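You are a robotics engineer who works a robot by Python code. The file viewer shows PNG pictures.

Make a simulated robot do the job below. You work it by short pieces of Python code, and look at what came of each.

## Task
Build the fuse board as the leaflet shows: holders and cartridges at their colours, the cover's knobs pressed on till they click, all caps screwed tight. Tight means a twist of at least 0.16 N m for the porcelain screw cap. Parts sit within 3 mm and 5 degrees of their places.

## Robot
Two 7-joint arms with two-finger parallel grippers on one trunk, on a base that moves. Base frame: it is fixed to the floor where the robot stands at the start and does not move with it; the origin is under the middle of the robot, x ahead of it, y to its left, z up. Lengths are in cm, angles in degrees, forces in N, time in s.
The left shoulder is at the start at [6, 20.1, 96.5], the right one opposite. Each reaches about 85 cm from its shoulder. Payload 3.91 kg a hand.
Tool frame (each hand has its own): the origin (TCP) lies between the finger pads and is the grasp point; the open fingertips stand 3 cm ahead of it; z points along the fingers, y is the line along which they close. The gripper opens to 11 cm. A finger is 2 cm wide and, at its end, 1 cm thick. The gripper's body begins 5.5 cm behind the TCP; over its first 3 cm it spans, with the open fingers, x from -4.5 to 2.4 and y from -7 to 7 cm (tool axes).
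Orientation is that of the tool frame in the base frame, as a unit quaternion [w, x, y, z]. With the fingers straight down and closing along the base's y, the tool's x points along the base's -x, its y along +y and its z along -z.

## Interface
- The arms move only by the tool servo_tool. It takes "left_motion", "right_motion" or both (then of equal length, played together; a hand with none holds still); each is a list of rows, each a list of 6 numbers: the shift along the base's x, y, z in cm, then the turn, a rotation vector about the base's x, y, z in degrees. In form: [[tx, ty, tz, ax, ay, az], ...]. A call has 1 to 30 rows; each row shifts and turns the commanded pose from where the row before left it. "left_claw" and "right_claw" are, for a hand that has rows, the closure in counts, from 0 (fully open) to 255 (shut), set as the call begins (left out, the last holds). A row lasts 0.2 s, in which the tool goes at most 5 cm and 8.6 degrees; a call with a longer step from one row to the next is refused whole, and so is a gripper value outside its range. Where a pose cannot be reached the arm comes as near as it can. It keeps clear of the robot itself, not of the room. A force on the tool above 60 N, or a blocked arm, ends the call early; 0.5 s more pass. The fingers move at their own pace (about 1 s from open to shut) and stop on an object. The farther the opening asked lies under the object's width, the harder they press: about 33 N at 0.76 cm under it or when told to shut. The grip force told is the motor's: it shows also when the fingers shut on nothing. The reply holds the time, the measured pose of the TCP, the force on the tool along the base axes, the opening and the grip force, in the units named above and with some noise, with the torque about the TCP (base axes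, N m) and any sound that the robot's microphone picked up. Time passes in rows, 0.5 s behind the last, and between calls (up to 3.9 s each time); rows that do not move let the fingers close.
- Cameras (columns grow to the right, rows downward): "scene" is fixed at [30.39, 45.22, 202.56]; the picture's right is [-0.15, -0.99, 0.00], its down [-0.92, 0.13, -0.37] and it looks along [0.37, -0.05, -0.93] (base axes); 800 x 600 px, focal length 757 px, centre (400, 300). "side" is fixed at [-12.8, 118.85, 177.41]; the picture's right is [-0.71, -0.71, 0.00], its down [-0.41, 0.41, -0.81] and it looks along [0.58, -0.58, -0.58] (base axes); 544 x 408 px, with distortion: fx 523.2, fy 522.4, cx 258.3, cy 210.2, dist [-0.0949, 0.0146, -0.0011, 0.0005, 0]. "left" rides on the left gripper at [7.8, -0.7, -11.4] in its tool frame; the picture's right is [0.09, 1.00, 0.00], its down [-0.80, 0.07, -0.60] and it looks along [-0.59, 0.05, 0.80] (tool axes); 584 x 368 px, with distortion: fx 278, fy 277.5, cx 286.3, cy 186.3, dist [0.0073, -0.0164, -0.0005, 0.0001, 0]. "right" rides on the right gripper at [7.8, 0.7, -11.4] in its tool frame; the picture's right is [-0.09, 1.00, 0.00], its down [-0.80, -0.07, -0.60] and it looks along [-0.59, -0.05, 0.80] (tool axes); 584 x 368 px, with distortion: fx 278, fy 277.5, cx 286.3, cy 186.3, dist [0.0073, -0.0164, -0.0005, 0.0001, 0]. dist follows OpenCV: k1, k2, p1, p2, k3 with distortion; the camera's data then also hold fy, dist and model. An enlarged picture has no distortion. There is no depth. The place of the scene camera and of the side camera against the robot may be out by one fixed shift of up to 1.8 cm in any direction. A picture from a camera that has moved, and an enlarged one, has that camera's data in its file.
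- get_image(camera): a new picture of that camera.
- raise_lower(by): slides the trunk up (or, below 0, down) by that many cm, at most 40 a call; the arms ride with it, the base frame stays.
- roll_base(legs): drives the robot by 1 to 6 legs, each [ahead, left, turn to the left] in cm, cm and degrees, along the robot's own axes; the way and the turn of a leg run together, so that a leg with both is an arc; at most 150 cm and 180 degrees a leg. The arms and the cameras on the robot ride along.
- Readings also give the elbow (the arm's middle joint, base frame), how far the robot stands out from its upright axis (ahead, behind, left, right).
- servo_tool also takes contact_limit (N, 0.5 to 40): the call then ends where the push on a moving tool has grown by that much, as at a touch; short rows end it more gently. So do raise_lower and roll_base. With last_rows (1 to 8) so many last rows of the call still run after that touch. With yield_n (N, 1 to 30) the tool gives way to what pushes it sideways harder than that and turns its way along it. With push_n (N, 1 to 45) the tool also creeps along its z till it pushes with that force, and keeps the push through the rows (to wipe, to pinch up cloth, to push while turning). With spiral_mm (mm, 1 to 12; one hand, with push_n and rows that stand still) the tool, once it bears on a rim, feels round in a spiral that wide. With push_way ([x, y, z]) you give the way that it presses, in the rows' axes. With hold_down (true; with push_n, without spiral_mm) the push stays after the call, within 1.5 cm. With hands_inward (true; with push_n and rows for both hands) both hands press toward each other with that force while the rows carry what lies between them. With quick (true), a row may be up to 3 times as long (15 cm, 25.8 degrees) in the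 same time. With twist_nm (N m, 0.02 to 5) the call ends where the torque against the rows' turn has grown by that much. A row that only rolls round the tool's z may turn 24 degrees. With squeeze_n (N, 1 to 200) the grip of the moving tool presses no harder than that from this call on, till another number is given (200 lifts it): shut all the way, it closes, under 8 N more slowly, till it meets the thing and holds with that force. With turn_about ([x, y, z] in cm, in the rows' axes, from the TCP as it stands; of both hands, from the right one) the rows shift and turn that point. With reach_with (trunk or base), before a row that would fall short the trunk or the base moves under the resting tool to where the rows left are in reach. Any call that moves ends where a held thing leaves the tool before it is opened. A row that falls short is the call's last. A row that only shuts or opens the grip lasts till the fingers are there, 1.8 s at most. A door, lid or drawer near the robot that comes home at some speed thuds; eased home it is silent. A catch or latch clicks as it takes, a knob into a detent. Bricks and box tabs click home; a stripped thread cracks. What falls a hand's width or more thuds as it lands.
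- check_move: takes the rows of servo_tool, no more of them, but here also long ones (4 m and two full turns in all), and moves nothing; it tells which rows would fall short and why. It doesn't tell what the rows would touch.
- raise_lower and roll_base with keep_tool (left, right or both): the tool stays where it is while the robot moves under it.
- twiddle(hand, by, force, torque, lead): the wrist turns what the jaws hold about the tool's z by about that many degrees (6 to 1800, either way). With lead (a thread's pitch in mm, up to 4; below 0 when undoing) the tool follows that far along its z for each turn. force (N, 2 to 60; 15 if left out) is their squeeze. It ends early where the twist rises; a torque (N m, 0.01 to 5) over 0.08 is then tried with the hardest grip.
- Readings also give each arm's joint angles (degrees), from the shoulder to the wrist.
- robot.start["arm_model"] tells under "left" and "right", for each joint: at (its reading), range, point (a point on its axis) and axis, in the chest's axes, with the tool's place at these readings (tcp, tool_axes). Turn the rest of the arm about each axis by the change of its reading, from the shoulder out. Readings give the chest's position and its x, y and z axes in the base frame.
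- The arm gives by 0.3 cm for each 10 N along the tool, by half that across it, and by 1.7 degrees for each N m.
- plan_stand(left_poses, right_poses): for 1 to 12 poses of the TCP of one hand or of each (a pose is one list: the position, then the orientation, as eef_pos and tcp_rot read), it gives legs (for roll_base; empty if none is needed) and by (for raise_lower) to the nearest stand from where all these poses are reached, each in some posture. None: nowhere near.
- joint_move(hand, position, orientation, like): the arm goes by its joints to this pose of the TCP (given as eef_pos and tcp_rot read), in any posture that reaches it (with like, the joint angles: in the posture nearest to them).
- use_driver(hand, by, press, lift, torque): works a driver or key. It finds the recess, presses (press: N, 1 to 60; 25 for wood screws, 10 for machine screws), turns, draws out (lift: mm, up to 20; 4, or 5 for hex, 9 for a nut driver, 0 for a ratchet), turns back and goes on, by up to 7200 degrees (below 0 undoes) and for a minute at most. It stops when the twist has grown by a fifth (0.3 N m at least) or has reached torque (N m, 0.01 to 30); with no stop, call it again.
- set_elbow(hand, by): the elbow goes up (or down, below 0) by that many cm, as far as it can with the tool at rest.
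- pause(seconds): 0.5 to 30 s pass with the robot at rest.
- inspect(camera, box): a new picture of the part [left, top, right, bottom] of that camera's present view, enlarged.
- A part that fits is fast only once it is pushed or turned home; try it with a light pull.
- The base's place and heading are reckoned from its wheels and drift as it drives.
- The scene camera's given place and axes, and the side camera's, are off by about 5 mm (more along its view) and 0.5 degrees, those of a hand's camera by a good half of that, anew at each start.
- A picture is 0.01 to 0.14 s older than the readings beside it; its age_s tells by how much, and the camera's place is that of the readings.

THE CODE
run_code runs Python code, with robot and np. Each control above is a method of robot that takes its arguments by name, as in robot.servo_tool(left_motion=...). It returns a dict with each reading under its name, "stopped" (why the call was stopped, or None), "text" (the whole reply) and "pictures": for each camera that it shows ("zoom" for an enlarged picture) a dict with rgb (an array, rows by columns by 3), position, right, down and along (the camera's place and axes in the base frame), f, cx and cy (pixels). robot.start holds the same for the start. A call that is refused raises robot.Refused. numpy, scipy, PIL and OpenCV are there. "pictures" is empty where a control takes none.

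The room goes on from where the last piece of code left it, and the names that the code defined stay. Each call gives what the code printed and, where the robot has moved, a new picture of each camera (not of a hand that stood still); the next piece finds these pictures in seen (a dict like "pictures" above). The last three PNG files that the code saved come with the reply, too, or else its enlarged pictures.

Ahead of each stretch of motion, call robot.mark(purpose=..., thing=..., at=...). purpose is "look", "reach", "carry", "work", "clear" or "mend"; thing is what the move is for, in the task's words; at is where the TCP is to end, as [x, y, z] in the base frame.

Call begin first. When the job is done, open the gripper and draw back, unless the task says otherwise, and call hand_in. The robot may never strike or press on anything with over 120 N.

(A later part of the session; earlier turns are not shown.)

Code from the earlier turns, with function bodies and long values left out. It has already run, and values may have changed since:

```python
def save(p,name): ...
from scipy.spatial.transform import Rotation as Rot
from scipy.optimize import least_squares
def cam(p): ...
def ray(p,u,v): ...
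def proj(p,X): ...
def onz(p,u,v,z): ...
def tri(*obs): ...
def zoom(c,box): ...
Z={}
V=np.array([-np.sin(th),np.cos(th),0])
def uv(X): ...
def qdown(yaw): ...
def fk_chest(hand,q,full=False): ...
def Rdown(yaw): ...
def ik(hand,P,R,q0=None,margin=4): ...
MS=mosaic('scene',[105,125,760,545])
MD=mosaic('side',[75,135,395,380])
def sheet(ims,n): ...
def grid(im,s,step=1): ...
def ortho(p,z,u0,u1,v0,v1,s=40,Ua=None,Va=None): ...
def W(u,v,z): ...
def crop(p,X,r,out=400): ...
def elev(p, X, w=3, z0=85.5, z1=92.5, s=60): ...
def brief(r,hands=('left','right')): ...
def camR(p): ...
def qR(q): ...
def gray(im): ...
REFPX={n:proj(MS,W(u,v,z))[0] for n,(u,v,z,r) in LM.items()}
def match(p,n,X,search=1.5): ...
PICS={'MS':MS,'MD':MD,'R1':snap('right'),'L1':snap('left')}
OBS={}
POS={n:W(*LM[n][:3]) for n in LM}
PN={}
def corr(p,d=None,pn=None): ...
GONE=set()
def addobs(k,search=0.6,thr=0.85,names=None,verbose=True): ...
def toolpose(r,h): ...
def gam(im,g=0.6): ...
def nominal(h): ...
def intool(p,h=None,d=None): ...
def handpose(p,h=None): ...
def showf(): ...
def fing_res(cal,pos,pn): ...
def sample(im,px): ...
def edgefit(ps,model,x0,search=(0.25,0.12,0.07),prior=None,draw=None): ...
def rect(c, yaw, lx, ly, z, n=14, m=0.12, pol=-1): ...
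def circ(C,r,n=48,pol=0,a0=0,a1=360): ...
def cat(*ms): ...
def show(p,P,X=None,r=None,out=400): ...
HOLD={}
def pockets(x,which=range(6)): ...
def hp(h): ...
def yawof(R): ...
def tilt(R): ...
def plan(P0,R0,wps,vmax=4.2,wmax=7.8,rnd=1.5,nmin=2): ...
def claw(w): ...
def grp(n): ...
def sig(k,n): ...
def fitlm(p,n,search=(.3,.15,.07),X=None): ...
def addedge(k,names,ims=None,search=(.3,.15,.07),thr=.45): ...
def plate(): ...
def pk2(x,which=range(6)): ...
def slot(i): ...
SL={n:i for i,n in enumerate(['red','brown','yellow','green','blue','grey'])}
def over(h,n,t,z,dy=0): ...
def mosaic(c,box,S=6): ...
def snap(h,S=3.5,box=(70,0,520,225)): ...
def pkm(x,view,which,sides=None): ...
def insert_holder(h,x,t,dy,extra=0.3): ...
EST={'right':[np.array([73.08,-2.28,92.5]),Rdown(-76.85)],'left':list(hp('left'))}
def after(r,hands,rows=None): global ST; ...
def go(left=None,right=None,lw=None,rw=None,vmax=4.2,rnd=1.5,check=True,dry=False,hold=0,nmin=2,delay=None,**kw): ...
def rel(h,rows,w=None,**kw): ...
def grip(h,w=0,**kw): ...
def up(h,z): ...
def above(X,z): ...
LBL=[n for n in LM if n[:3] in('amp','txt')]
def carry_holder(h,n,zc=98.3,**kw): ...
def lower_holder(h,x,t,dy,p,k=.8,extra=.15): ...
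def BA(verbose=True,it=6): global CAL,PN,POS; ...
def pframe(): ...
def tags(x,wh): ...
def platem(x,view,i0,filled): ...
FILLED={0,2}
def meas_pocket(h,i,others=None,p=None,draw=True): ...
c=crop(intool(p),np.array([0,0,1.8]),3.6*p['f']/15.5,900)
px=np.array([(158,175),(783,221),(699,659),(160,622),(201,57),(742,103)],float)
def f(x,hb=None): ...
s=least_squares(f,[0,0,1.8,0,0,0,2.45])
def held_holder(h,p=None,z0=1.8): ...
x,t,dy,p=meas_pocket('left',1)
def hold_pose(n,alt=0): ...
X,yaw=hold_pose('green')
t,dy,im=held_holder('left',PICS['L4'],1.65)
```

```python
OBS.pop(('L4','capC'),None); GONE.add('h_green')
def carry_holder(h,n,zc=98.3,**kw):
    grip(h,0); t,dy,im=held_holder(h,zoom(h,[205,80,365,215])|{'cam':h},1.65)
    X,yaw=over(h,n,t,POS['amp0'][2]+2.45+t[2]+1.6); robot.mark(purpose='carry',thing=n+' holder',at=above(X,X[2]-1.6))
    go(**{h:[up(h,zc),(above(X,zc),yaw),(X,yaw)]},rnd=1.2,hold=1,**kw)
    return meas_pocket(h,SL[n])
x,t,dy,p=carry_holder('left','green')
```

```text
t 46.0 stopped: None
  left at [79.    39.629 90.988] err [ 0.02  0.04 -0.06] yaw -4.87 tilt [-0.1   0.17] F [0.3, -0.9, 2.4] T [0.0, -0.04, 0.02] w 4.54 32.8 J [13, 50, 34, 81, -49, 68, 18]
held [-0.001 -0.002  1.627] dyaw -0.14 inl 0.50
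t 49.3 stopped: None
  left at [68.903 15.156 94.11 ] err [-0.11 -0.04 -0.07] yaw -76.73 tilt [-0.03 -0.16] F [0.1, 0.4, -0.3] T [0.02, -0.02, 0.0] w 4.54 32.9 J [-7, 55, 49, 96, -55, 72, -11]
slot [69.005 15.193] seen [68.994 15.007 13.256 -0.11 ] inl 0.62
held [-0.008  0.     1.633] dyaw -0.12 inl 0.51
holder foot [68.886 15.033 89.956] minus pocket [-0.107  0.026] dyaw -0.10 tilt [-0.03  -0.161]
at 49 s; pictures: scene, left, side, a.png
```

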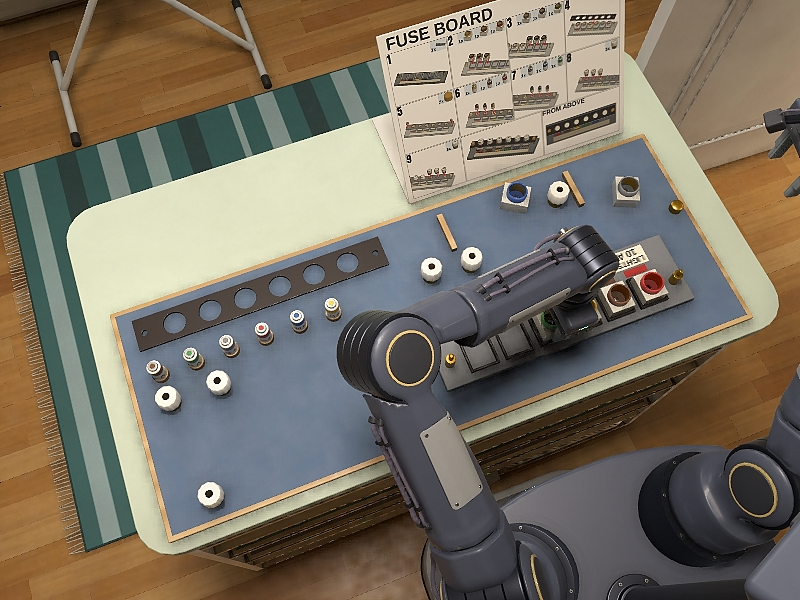

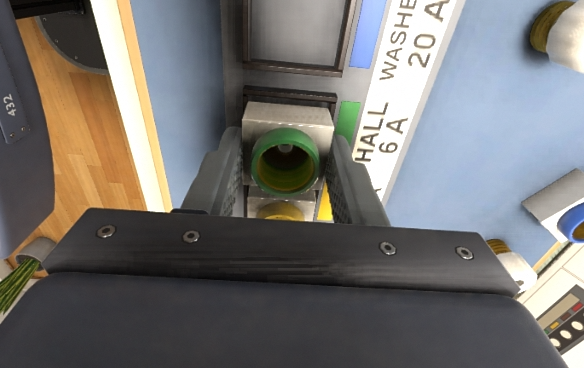

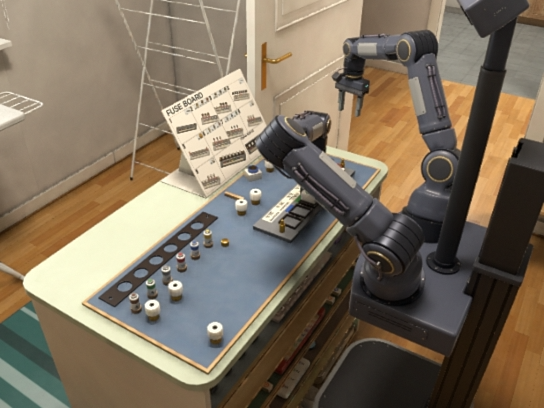

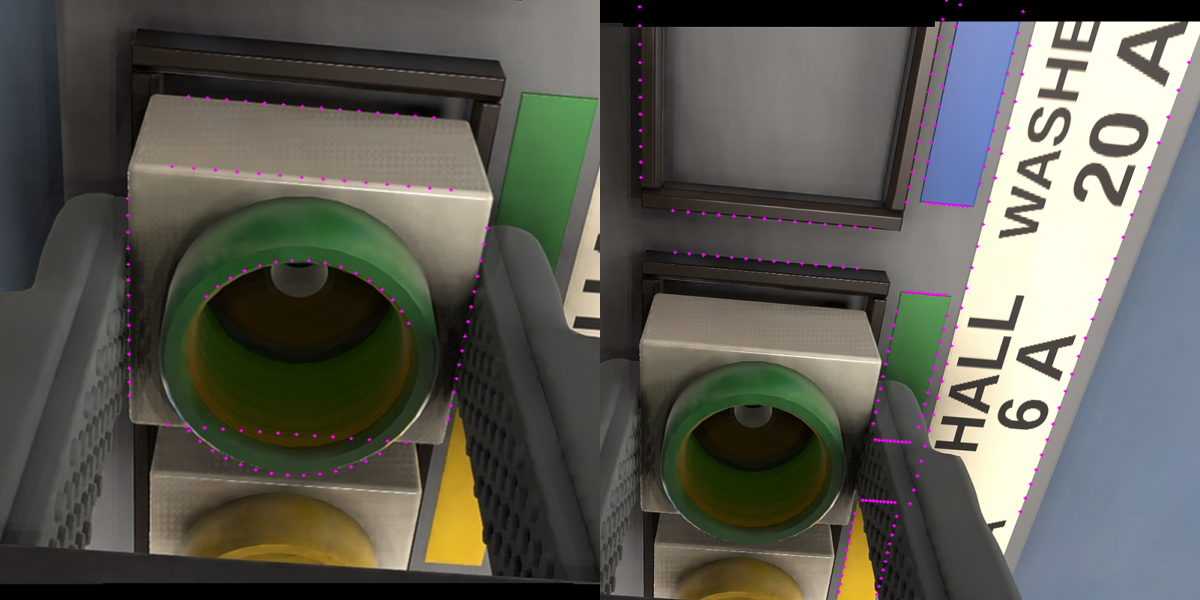

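```python
PICS['L5']=p; addobs('L5',0.5,names=LBL)
def seated(h,i,t):
    p=snap(h); q=corr(p); s0=slot(i); x,inl=edgefit([q],lambda x:platem(x,q,i,FILLED),[s0[0],s0[1],plate()[1],0],(.3,.15,.07),prior=[1,1,2,.15])
    P,R=handpose(p,h); hc=P+R@(t+[0,0,2.45]); print('seat: foot minus pocket',hc-[x[0],x[1],POS['amp0'][2]+x[3]],'plate seen',x[:3]-[s0[0],s0[1],plate()[1]],'inl %.2f'%inl); return p
lower_holder('left',x,t,dy,p,k=.7)
p=seated('left',3,t); FILLED.add(3)
# the cover, from the fixed cameras
cS,cD=corr(MS),corr(MD)
def coverm(x,view=None):
    a=np.radians(x[2]); ey=np.array([-np.sin(a),np.cos(a),0]); c=np.array([x[0],x[1],x[3]]); out=[]
    P,N,pol=rect(c,x[2],x[4],x[5],x[3],n=30,m=.05,pol=1); P[:,2]-=np.where(((np.array(view['position'])-P)*N).sum(1)>0,x[6],0); out.append((P,N,pol))
    for o,r in [(6*(i-2.5),x[7]) for i in range(6)]+[(-20,x[8]),(20,x[8])]:
        P,N,pol=circ(c+ey*o,r,n=24,pol=-1); P[:,2]-=np.where(((np.array(view['position'])-P)*N).sum(1)<0,x[6],0); out.append((P,N,pol))
    return cat(*out)
a=onz(cS,*REFPX['cov1'],87.2); b=onz(cS,*REFPX['cov2'],87.2); c0=(a+b)/2; d=a-b
xs=[]
for v in(cS,cD,corr(PICS['L1'],pn=PN['L1'])):
    x,i=edgefit([v],lambda x:coverm(x,v),[c0[0],c0[1],np.degrees(np.arctan2(d[1],d[0]))-90,87.2,5.6,43.6,.3,1.87,.5],(.3,.15,.07),prior=[1,1,2,.1,.3,.3,.1,.1,.1]); print(x,i,uv(np.r_[x[:2],0])); xs.append(x)
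COV=xs[0]; save(np.hstack([show(cS,coverm(COV,cS)[0],X=np.r_[COV[:2],87.2]+V*k,r=6,out=450) for k in(17,0,-17)]),'a.png')
print('mat z',POS['h_red'][2]-2.45,POS['mat1'][2])
```

```text
L5 amp1 0.98(-0.11,-0.15); txt1 0.99(-0.11,-0.15); amp2 0.98(-0.10,-0.12); txt2 0.95(-0.10,-0.12)
t 50.7 stopped: None
  left at [68.992 15.094 92.689] err [-0.05 -0.07  0.  ] yaw -76.63 tilt [0.1  0.04] F [-0.7, 0.0, 7.4] T [0.08, -0.06, 0.03] w 4.54 32.2 J [-7, 56, 47, 97, -56, 71, -11]
seat: foot minus pocket [-0.054  0.001  0.095] plate seen [ 0.063 -0.151  0.049] inl 0.55
[82.055 60.374 13.318 87.046  5.6   43.004  0.327  1.831  0.458] 0.9358974358974359 [93.321 40.858  0.   ]
[82.071 60.32  13.357 87.135  5.61  43.05   0.375  1.818  0.43 ] 0.8108974358974359 [93.325 40.801  0.   ]
[82.019 60.367 13.356 87.145  5.619 42.982  0.32   1.804  0.426] 0.6474358974358975 [93.284 40.858  0.   ]
mat z 86.8744819275143 86.74730876996583
at 51 s; pictures: scene, left, side, a.png
```

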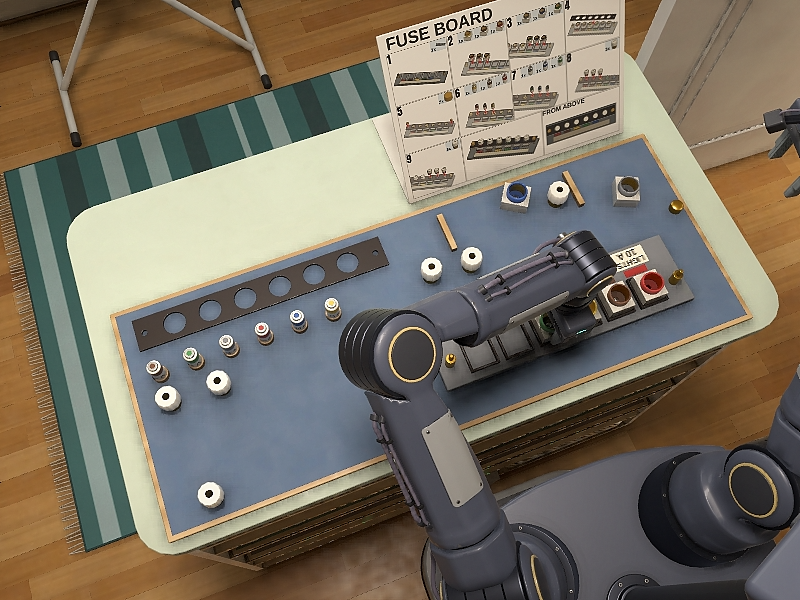

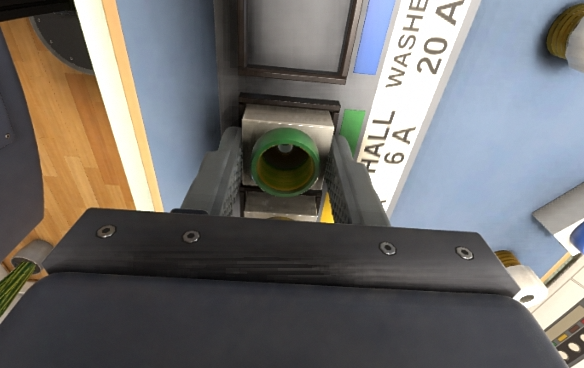

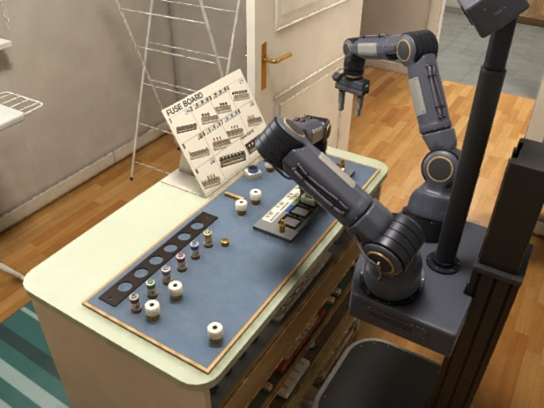

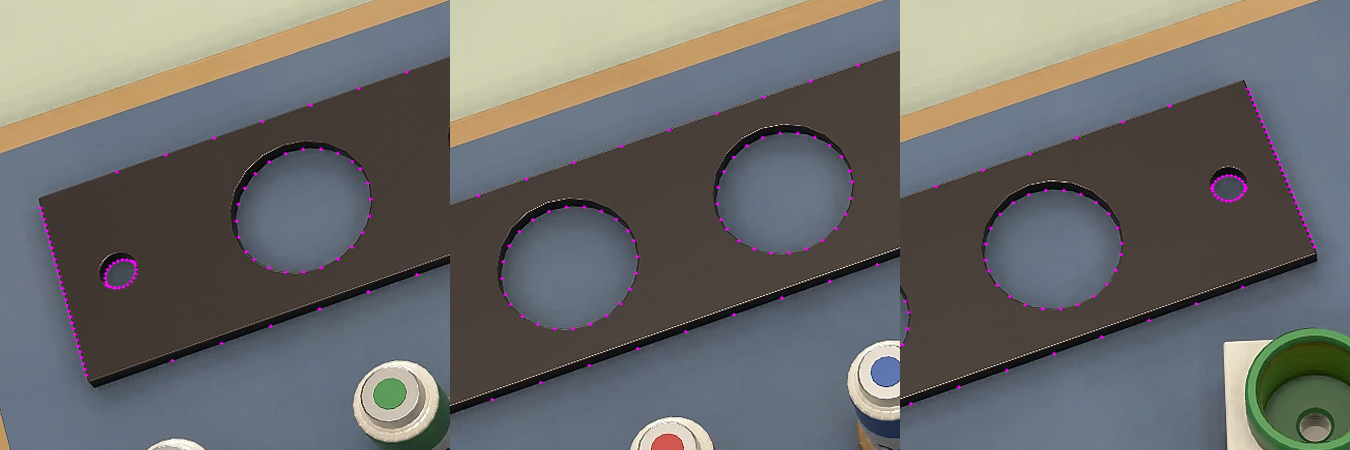

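```python
PICS['L6']=p; addobs('L6',0.5,names=LBL)
robot.mark(purpose='clear',thing='green holder',at=above(EST['left'][0],98))
grip('left',6.5)
X,yaw=hold_pose('grey',-180); robot.mark(purpose='reach',thing='grey holder',at=list(X))
go(left=[up('left',99),(above(COV,98.5),COV[2]-90),(above(COV,95.5),None)],right=[(above(X,98),yaw),(X,yaw)],rnd=1.2,hold=1,delay={'right':4})
PICS['R9']=snap('right'); addobs('R9',0.5,names=LBL); addedge('R9',['h_grey']); GONE.add('h_grey')
t,dy,im=held_holder('right',PICS['R9'],1.65); save(im,'a.png')
```

```text
L6 amp1 0.98(-0.05,-0.13); txt1 0.98(-0.04,-0.13); amp2 0.98(-0.04,-0.08); txt2 0.94(-0.03,-0.08)
t 51.9 stopped: None
  left at [69.037 15.156 92.616] err [-0.02 -0.01  0.14] yaw -76.65 tilt [-0.2   0.07] F [0.3, -0.1, 0.4] T [0.03, 0.03, 0.01] w 6.52 0.0 J [-7, 56, 47, 97, -56, 71, -11]
t 55.9 stopped: None
  left at [81.835 60.319 95.649] err [-0.23 -0.05  0.14] yaw -76.71 tilt [-0.18 -0.04] F [0.7, -0.5, 0.4] T [0.01, 0.0, 0.02] w 6.52 0.0 J [28, 57, 47, 48, -58, 88, -83]
  right at [91.868 -3.891 90.812] err [-0.03 -0.15 -0.15] yaw -100.50 tilt [ 0.03 -0.04] F [-0.1, 0.5, -0.4] T [0.0, 0.01, 0.0] w 6.03 0.2 J [-12, 50, -35, 71, 8, 60, 98]
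R9 
  R9 h_grey [-0.099 -0.052] 169.33 inl 0.80
held [ 0.116 -0.1    1.501] dyaw -0.19 inl 0.63
at 56 s; pictures: scene, right, left, side, a.png
```

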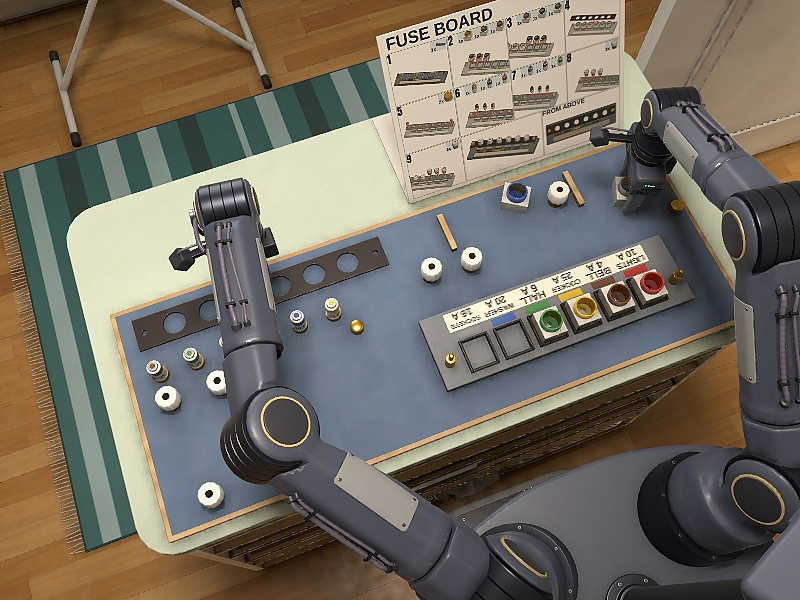

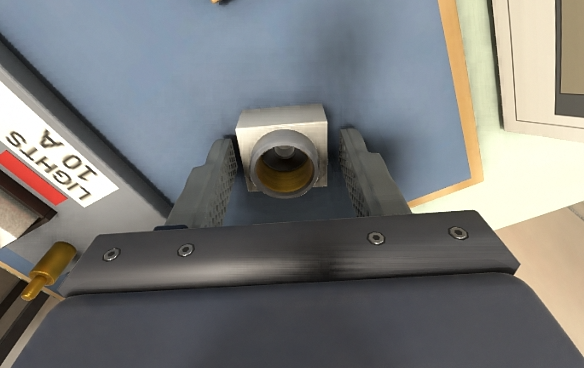

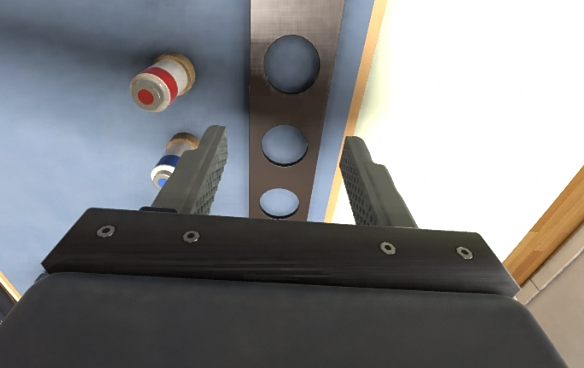

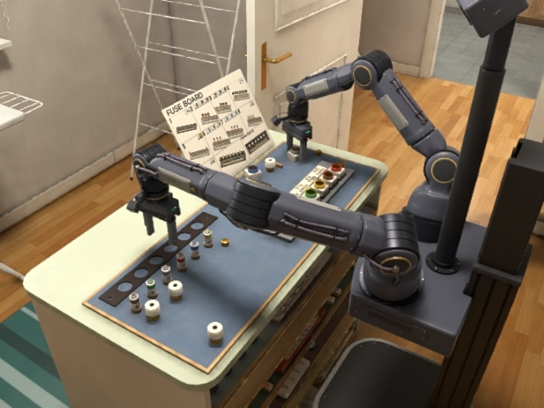

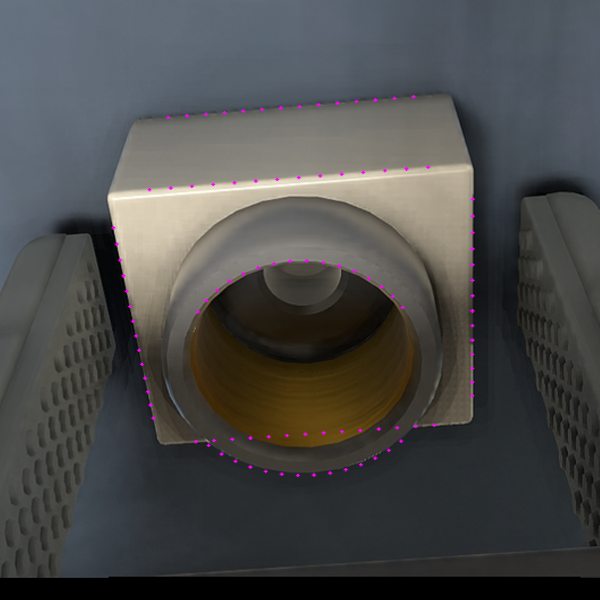

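```python
x,t,dy,p=carry_holder('right','grey')
```

```text
t 57.1 stopped: None
  right at [91.92  -3.84  90.863] err [ 0.03 -0.05 -0.12] yaw -100.83 tilt [-0.04 -0.19] F [-0.1, 0.3, 2.0] T [0.05, -0.03, 0.02] w 4.51 32.2 J [-12, 50, -35, 71, 8, 61, 99]
held [ 0.099 -0.02   1.6  ] dyaw 0.35 inl 0.69
t 60.3 stopped: None
  right at [66.259 26.903 94.282] err [-0.06  0.12  0.16] yaw -76.96 tilt [ 0.05 -0.31] F [0.1, 0.1, -1.3] T [0.0, -0.03, -0.03] w 4.51 33.0 J [-59, 48, -27, 95, 4, 53, 124]
slot [66.276 26.871] seen [66.09  26.809 13.113  0.037] inl 0.61
held [ 0.102 -0.035  1.609] dyaw 0.27 inl 0.52
holder foot [66.103 26.944 90.204] minus pocket [0.014 0.136] dyaw 0.20 tilt [ 0.05  -0.314]
at 60 s; pictures: scene, right, side, a.png
```

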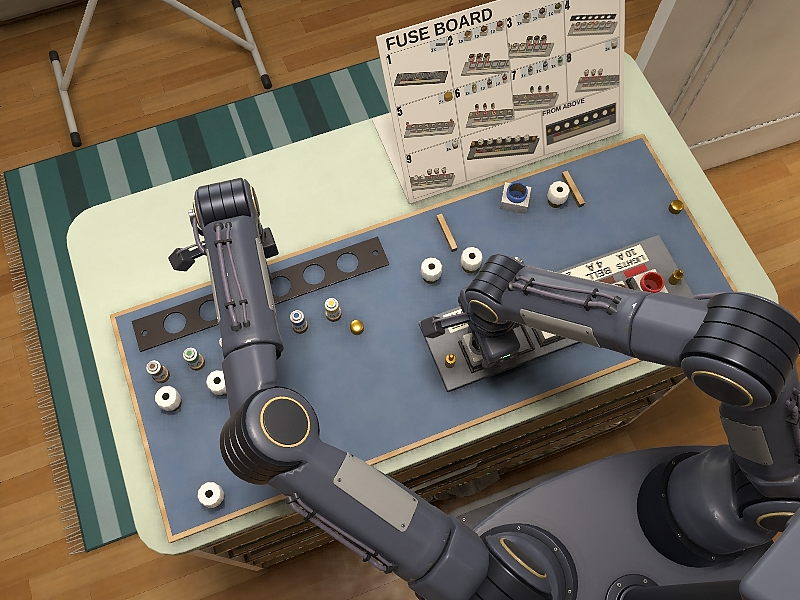

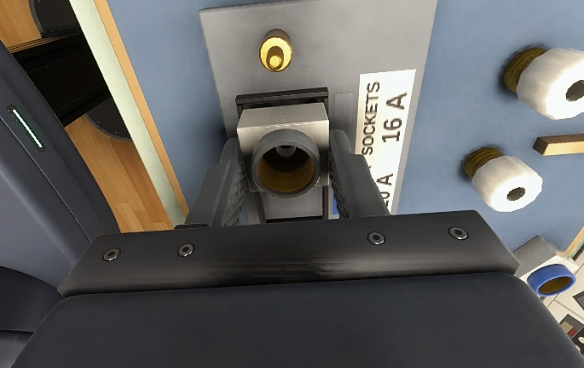

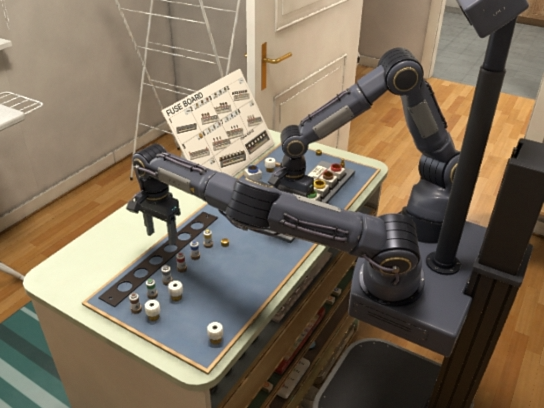

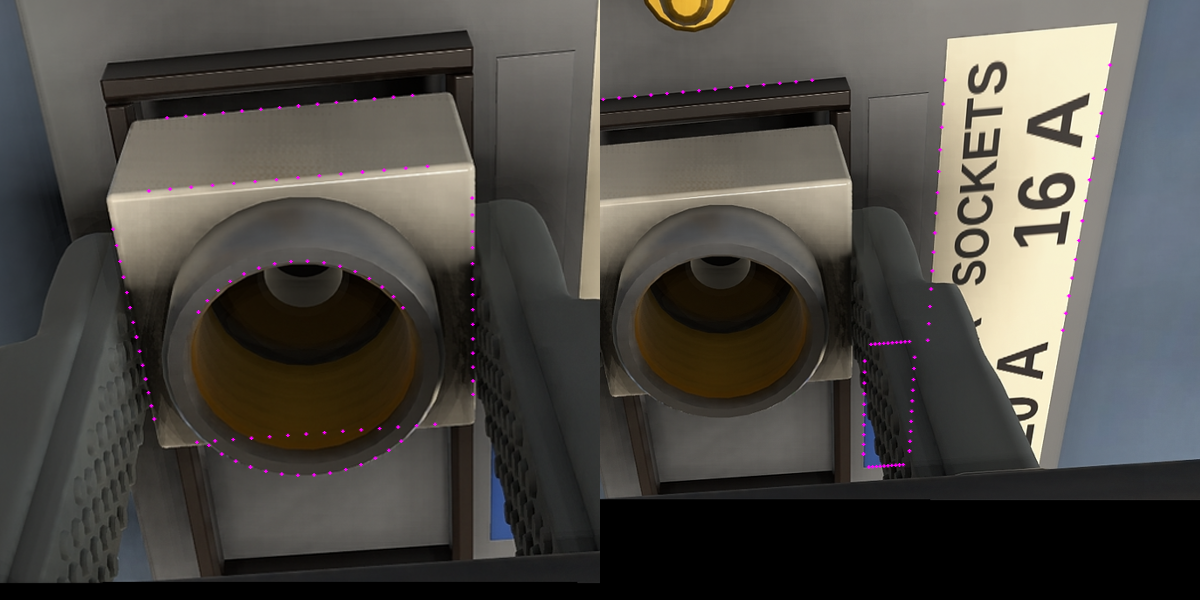

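```python
PICS['R10']=p; addobs('R10',0.5,names=LBL); addedge('R10',['post1','capD'])
lower_holder('right',x,t,dy,p,k=.65)
p=seated('right',5,t); FILLED.add(5)
```

```text
R10 amp0 0.97(-0.19,-0.02)
  R10 post1 [-0.18  -0.058] 0.73 inl 0.88
  R10 capD [-0.123 -0.086] 0.59 inl 0.62
t 61.7 stopped: None
  right at [66.324 26.805 92.548] err [0.04 0.13 0.  ] yaw -76.96 tilt [ 0.05 -0.19] F [-0.2, -3.6, 4.6] T [0.06, 0.06, 0.04] w 4.51 32.9 J [-58, 49, -26, 96, 5, 51, 124]
seat: foot minus pocket [-0.024 -0.002 -0.037] plate seen [ 0.013  0.049 -0.102] inl 0.51
at 62 s; pictures: scene, right, side, 466_zoom.png, 467_zoom.png, 468_zoom.png
```

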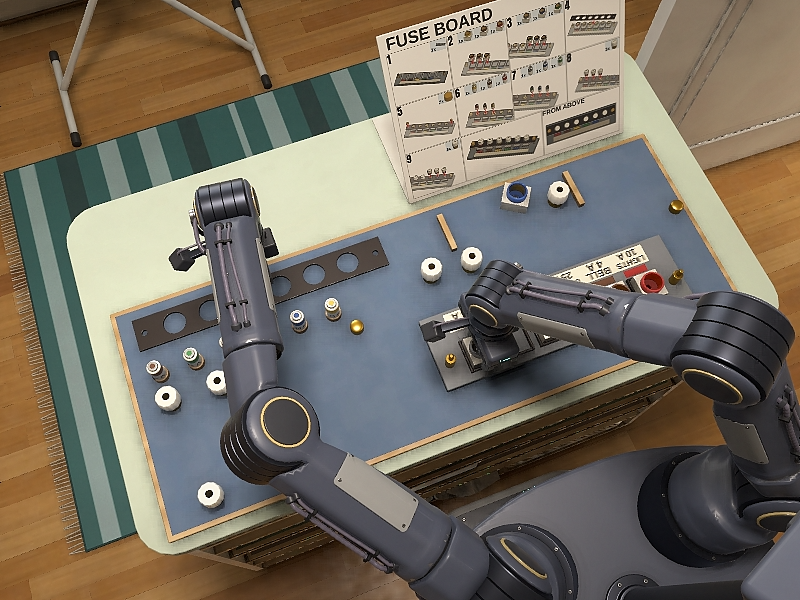

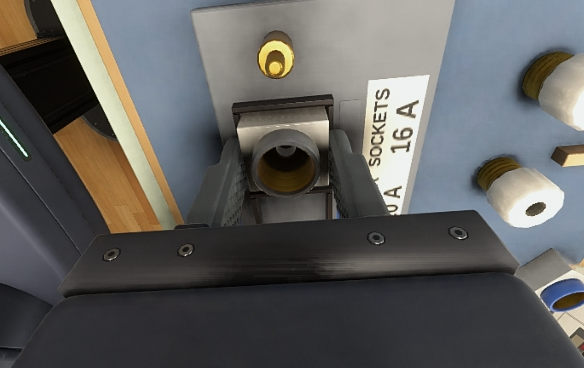

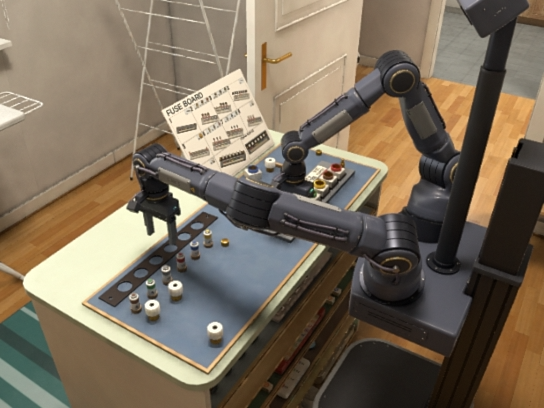

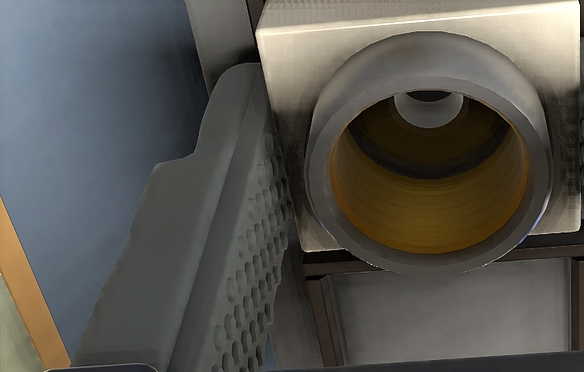

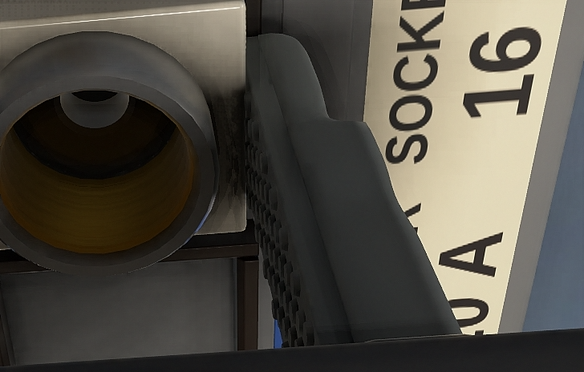

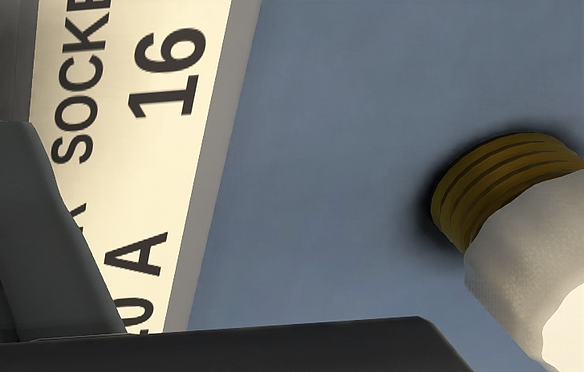

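```python
PICS['R11']=p; addobs('R11',0.5,names=LBL); addedge('R11',['post1'])
robot.mark(purpose='clear',thing='grey holder',at=above(EST['right'][0],98))
grip('right',5.7)
X,yaw=hold_pose('blue'); X=X+[0.08,0,0.08]; robot.mark(purpose='reach',thing='blue holder',at=list(X))
go(right=[up('right',98.3),(above(X,98),yaw),(X,yaw)],rnd=1.2,hold=1)
PICS['R12']=snap('right'); addedge('R12',['h_blue']); GONE.add('h_blue')
t,dy,im=held_holder('right',PICS['R12'],1.65); save(im,'a.png')
```

```text
R11 amp0 0.96(-0.01,0.09)
  R11 post1 [0.022 0.073] 0.72 inl 0.83
t 63.1 stopped: None
  right at [66.3   26.78  92.524] err [0.01 0.04 0.13] yaw -76.98 tilt [ 0.08 -0.34] F [0.2, 0.5, -0.3] T [0.0, -0.01, -0.03] w 5.71 0.1 J [-58, 49, -26, 96, 5, 51, 124]
t 66.0 stopped: None
  right at [93.295 15.555 90.857] err [-0.1  -0.   -0.21] yaw -19.94 tilt [ 0.15 -0.11] F [-0.4, 0.4, 0.5] T [-0.01, 0.02, 0.01] w 5.71 0.0 J [-17, 63, -15, 52, -7, 70, 45]
  R12 h_blue [-0.054  0.031] 69.95 inl 0.80
held [0.009 0.094 1.559] dyaw -0.15 inl 0.49
at 66 s; pictures: scene, right, side, a.png
```

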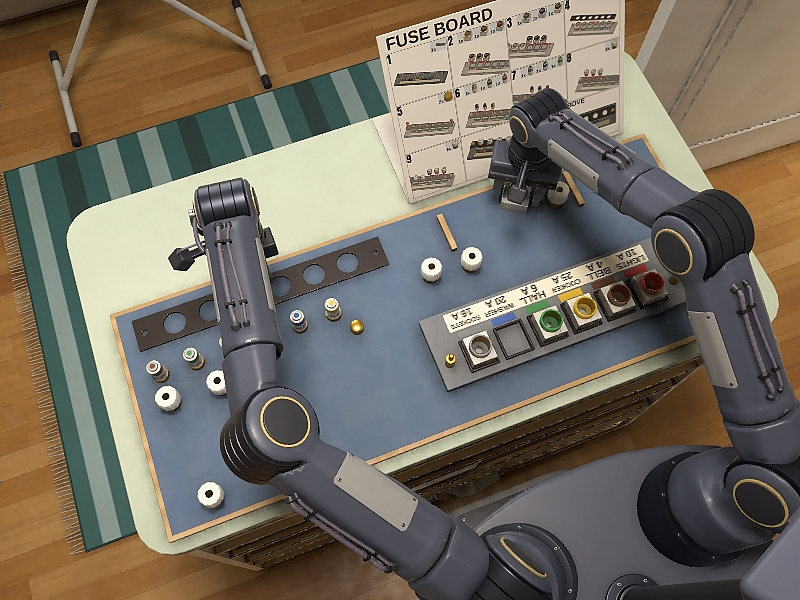

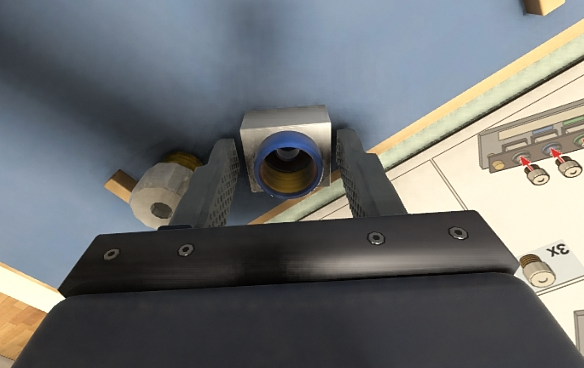

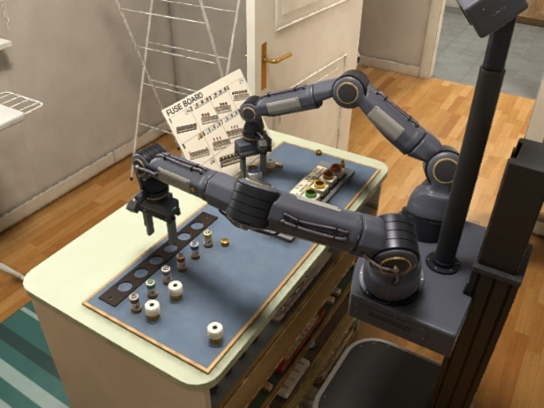

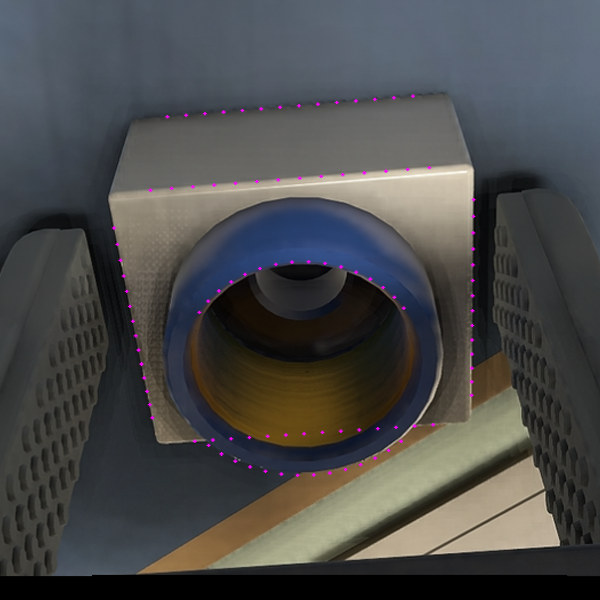

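```python
x,t,dy,p=carry_holder('right','blue')
```

```text
t 67.2 stopped: None
  right at [93.35  15.527 90.922] err [-0.03 -0.02 -0.08] yaw -19.99 tilt [ 0.16 -0.26] F [0.8, -0.3, 0.7] T [-0.06, 0.01, -0.03] w 4.49 32.6 J [-17, 63, -15, 51, -7, 70, 45]
held [ 0.013 -0.013  1.676] dyaw -0.13 inl 0.43
t 70.1 stopped: None
  right at [67.725 21.2   94.273] err [0.07 0.17 0.06] yaw -76.84 tilt [ 0.13 -0.25] F [0.2, 0.8, -0.7] T [0.02, -0.03, 0.01] w 4.49 32.6 J [-55, 42, -28, 102, 1, 50, 120]
slot [67.64  21.032] seen [67.69  20.945 13.073 -0.101] inl 0.63
held [ 0.026 -0.017  1.651] dyaw -0.17 inl 0.52
holder foot [67.727 21.164 90.065] minus pocket [0.038 0.218] dyaw -0.08 tilt [ 0.134 -0.249]
at 70 s; pictures: scene, right, side, a.png
```

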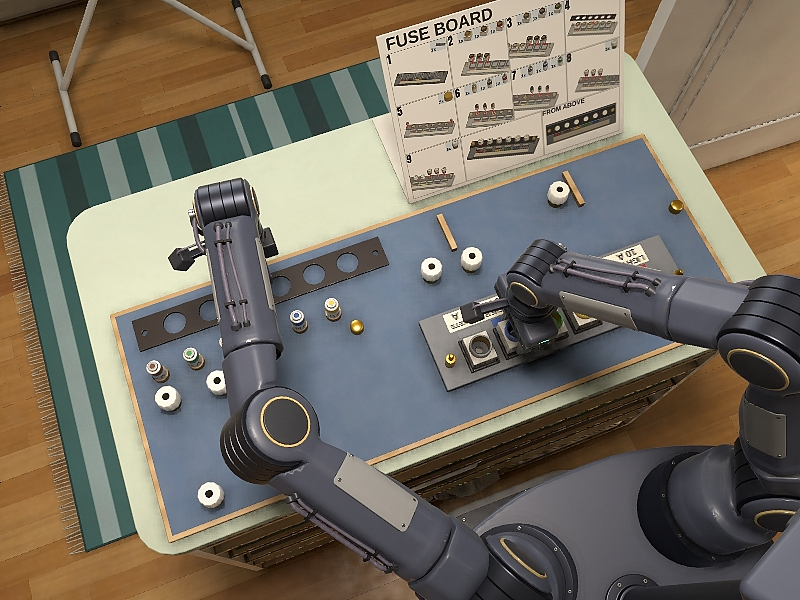

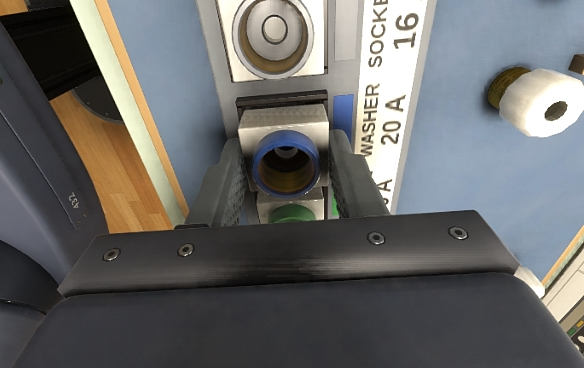

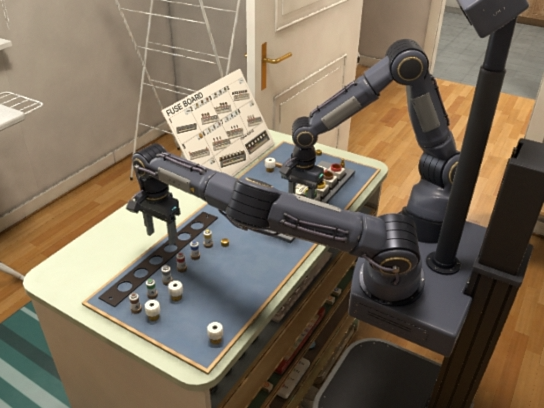

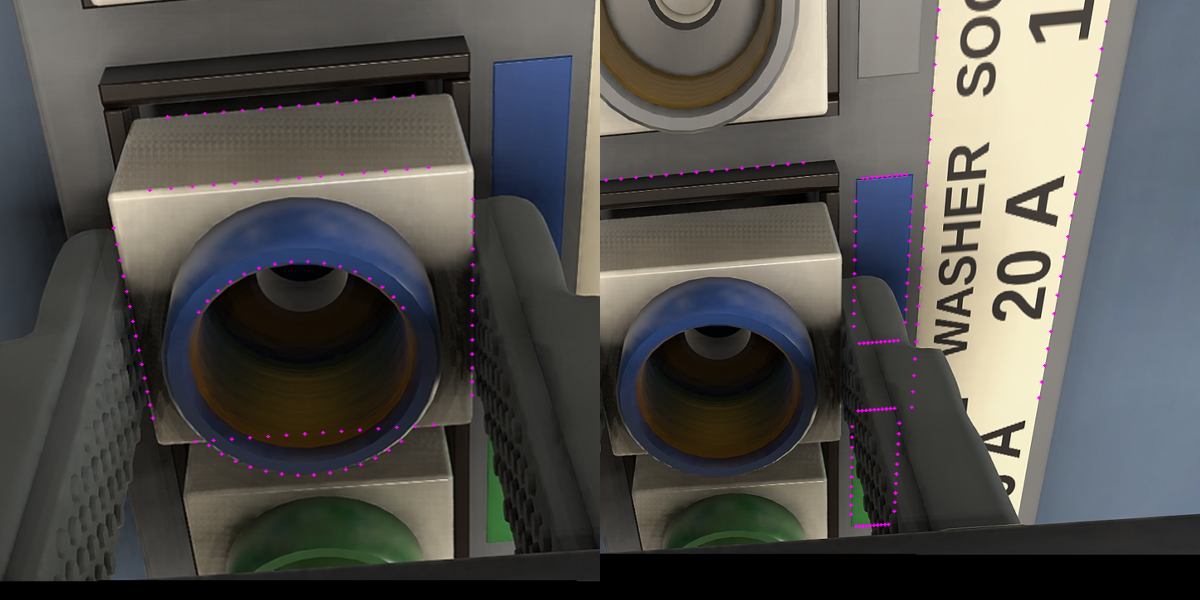

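```python
PICS['R13']=p; addobs('R13',0.5,names=LBL)
lower_holder('right',x,t,dy,p,k=.8)
p=seated('right',4,t); FILLED.add(4)
PICS['R14']=p; addobs('R14',0.5,names=LBL); BA()
# knobs
cS,cD=corr(MS),corr(MD); ims=[]; KN={}
for n,(a,b),k in(('knob1',(('s2',293,494),('d2',149,331)),'L1'),('knob2',(('s3',708,207),('d3',311,97)),'R1')):
    X,_=tri((corr(Z[a[0]]|{'cam':'scene'}),a[1],a[2]),(corr(Z[b[0]]|{'cam':'side'}),b[1],b[2])); KN[n]=X; print(n,X,uv(X))
    ps=[cS,cD,corr(PICS[k],pn=PN[k])]
    for q in ps: ims.append(show(q,np.vstack([circ(X,1.08)[0],circ(X-[0,0,1.4],1.08)[0]]),r=2.2))
save(sheet(ims,3),'a.png')
```

```text
R13 amp1 0.97(-0.01,-0.05); txt1 0.93(-0.00,-0.04)
t 71.5 stopped: None
  right at [67.593 20.944 92.664] err [-0.03  0.07 -0.09] yaw -76.75 tilt [-0.1  -0.22] F [-1.4, -1.6, 10.0] T [-0.04, 0.08, -0.01] w 4.49 33.1 J [-54, 43, -28, 104, 2, 48, 119]
seat: foot minus pocket [-0.037 -0.054  0.068] plate seen [-0.037 -0.015 -0.067] inl 0.56
R14 amp1 0.98(-0.05,0.01); txt1 0.93(-0.05,0.00)
cost 58.3 282 5
scene [ 0.309 -0.797 -0.371  0.244  0.03  -0.492] sd [0.18 0.23 0.14 0.11 0.08 0.05]
side [ 0.337 -0.901  0.316  0.136 -0.233 -0.193] sd [0.18 0.17 0.18 0.06 0.07 0.06]
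left [ 0.085  0.106  0.274  0.045 -0.079  0.04 ] sd [0.03 0.07 0.09 0.11 0.08 0.07]
right [-0.009  0.027  0.075  0.135  0.029  0.106] sd [0.03 0.07 0.09 0.12 0.08 0.07]
plate (array([69.674, 12.253, 91.027]), np.float64(13.152332371179966), np.float64(39.97636580882874)) 88.49411454726089
knob1 [73.597 45.53  88.039] [81.806 28.236 88.039]
knob2 [ 88.089 -11.927  88.125] [ 83.312 -31.002  88.125]
at 72 s; pictures: scene, right, side, a.png
```

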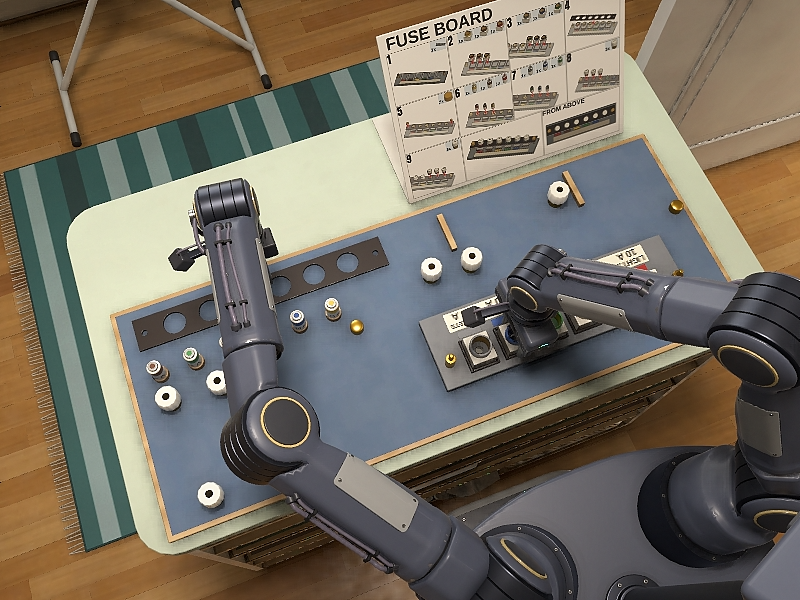

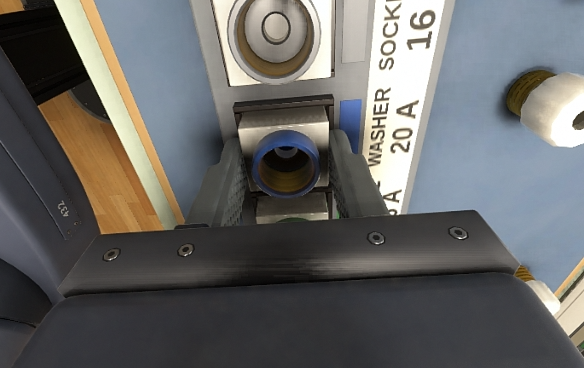

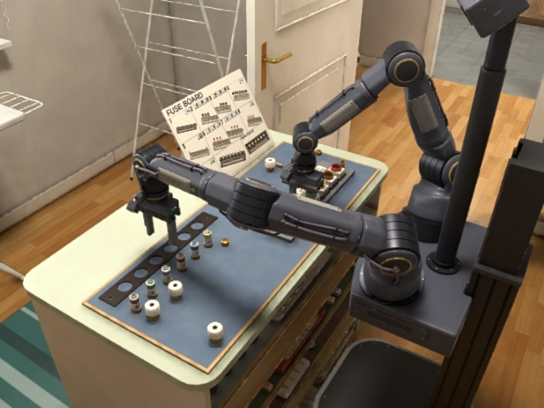

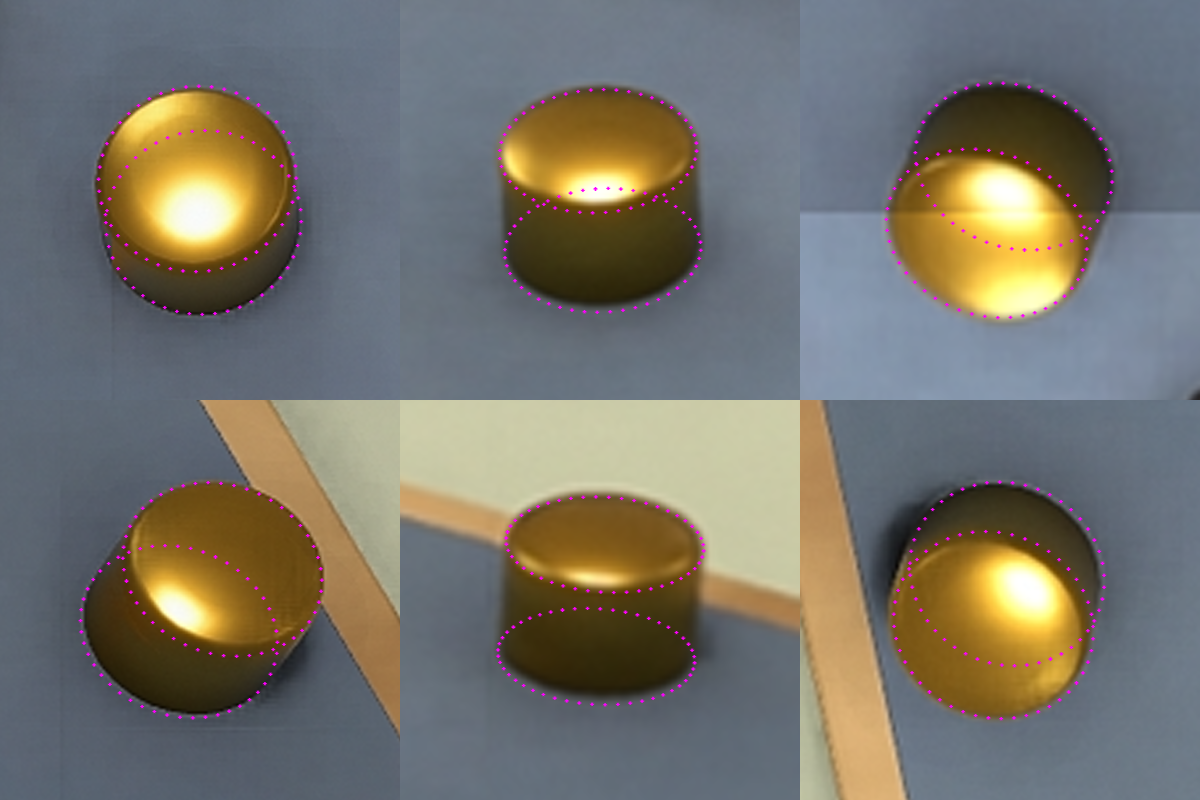

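```python
robot.mark(purpose='clear',thing='blue holder',at=above(EST['right'][0],98))
grip('right',5.7)
K2=KN['knob2']; robot.mark(purpose='reach',thing='knob',at=[K2[0],K2[1],90.1])
go(right=[up('right',98.5),(above(K2,98),None),(above(K2,95),None)],rnd=1.2,hold=1)
p=snap('left'); q=corr(p); P,R=handpose(p,'left')
def cover_mid(x,view,wh=(2,3,4)):
    a=np.radians(x[2]); ex=np.array([np.cos(a),np.sin(a),0]); ey=np.array([-np.sin(a),np.cos(a),0]); c=np.array([x[0],x[1],x[3]]); out=[]; th_=.35
    t=np.linspace(*RNG,24)[:,None]
    for s in(-1,1):
        P=c+ex*s*2.8+ey*t; N=np.tile(ex*s,(24,1)); P[:,2]-=np.where(((np.array(view['position'])-P)*N).sum(1)>0,th_,0); out.append((P,N,np.full(24,POL)))
    for i in wh:
        P,N,pol=circ(c+ey*6*(i-2.5),1.83,n=32,pol=-POL); P[:,2]-=np.where(((np.array(view['position'])-P)*N).sum(1)<0,th_,0); out.append((P,N,pol))
    return cat(*out)
RNG=(-5,6); POL=0
x,i=edgefit([q],lambda x:cover_mid(x,q,(2,3)),[COV[0],COV[1],COV[2],87.1],(.3,.15,.07),prior=[1,1,2,.15]); print(x,i,'hand',P,yawof(R)+90,EST['left'][0],'rel',x[:2]-P[:2])
save(show(q,cover_mid(x,q,(2,3))[0],r=7,out=700),'a.png'); XC=x; PC=P; RC=R
```

```text
t 72.7 stopped: None
  right at [67.598 20.948 92.567] err [-0.05  0.04  0.1 ] yaw -76.86 tilt [-0.07 -0.27] F [0.0, 0.5, 0.7] T [-0.01, 0.04, -0.01] w 5.73 0.0 J [-54, 43, -28, 104, 2, 48, 119]
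t 75.7 stopped: None
  right at [ 88.153 -12.019  94.846] err [ 0.07 -0.08 -0.13] yaw -76.84 tilt [-0.09 -0.24] F [-0.3, -0.5, -0.7] T [0.0, 0.02, 0.01] w 5.73 0.1 J [-7, 38, -34, 79, 1, 61, 69]
[82.044 60.279 13.571 87.125] 0.6428571428571429 hand [81.977 60.209 95.55 ] 13.255010888343136 [81.986 60.36  95.541] rel [0.067 0.07 ]
at 76 s; pictures: scene, right, side, a.png
```

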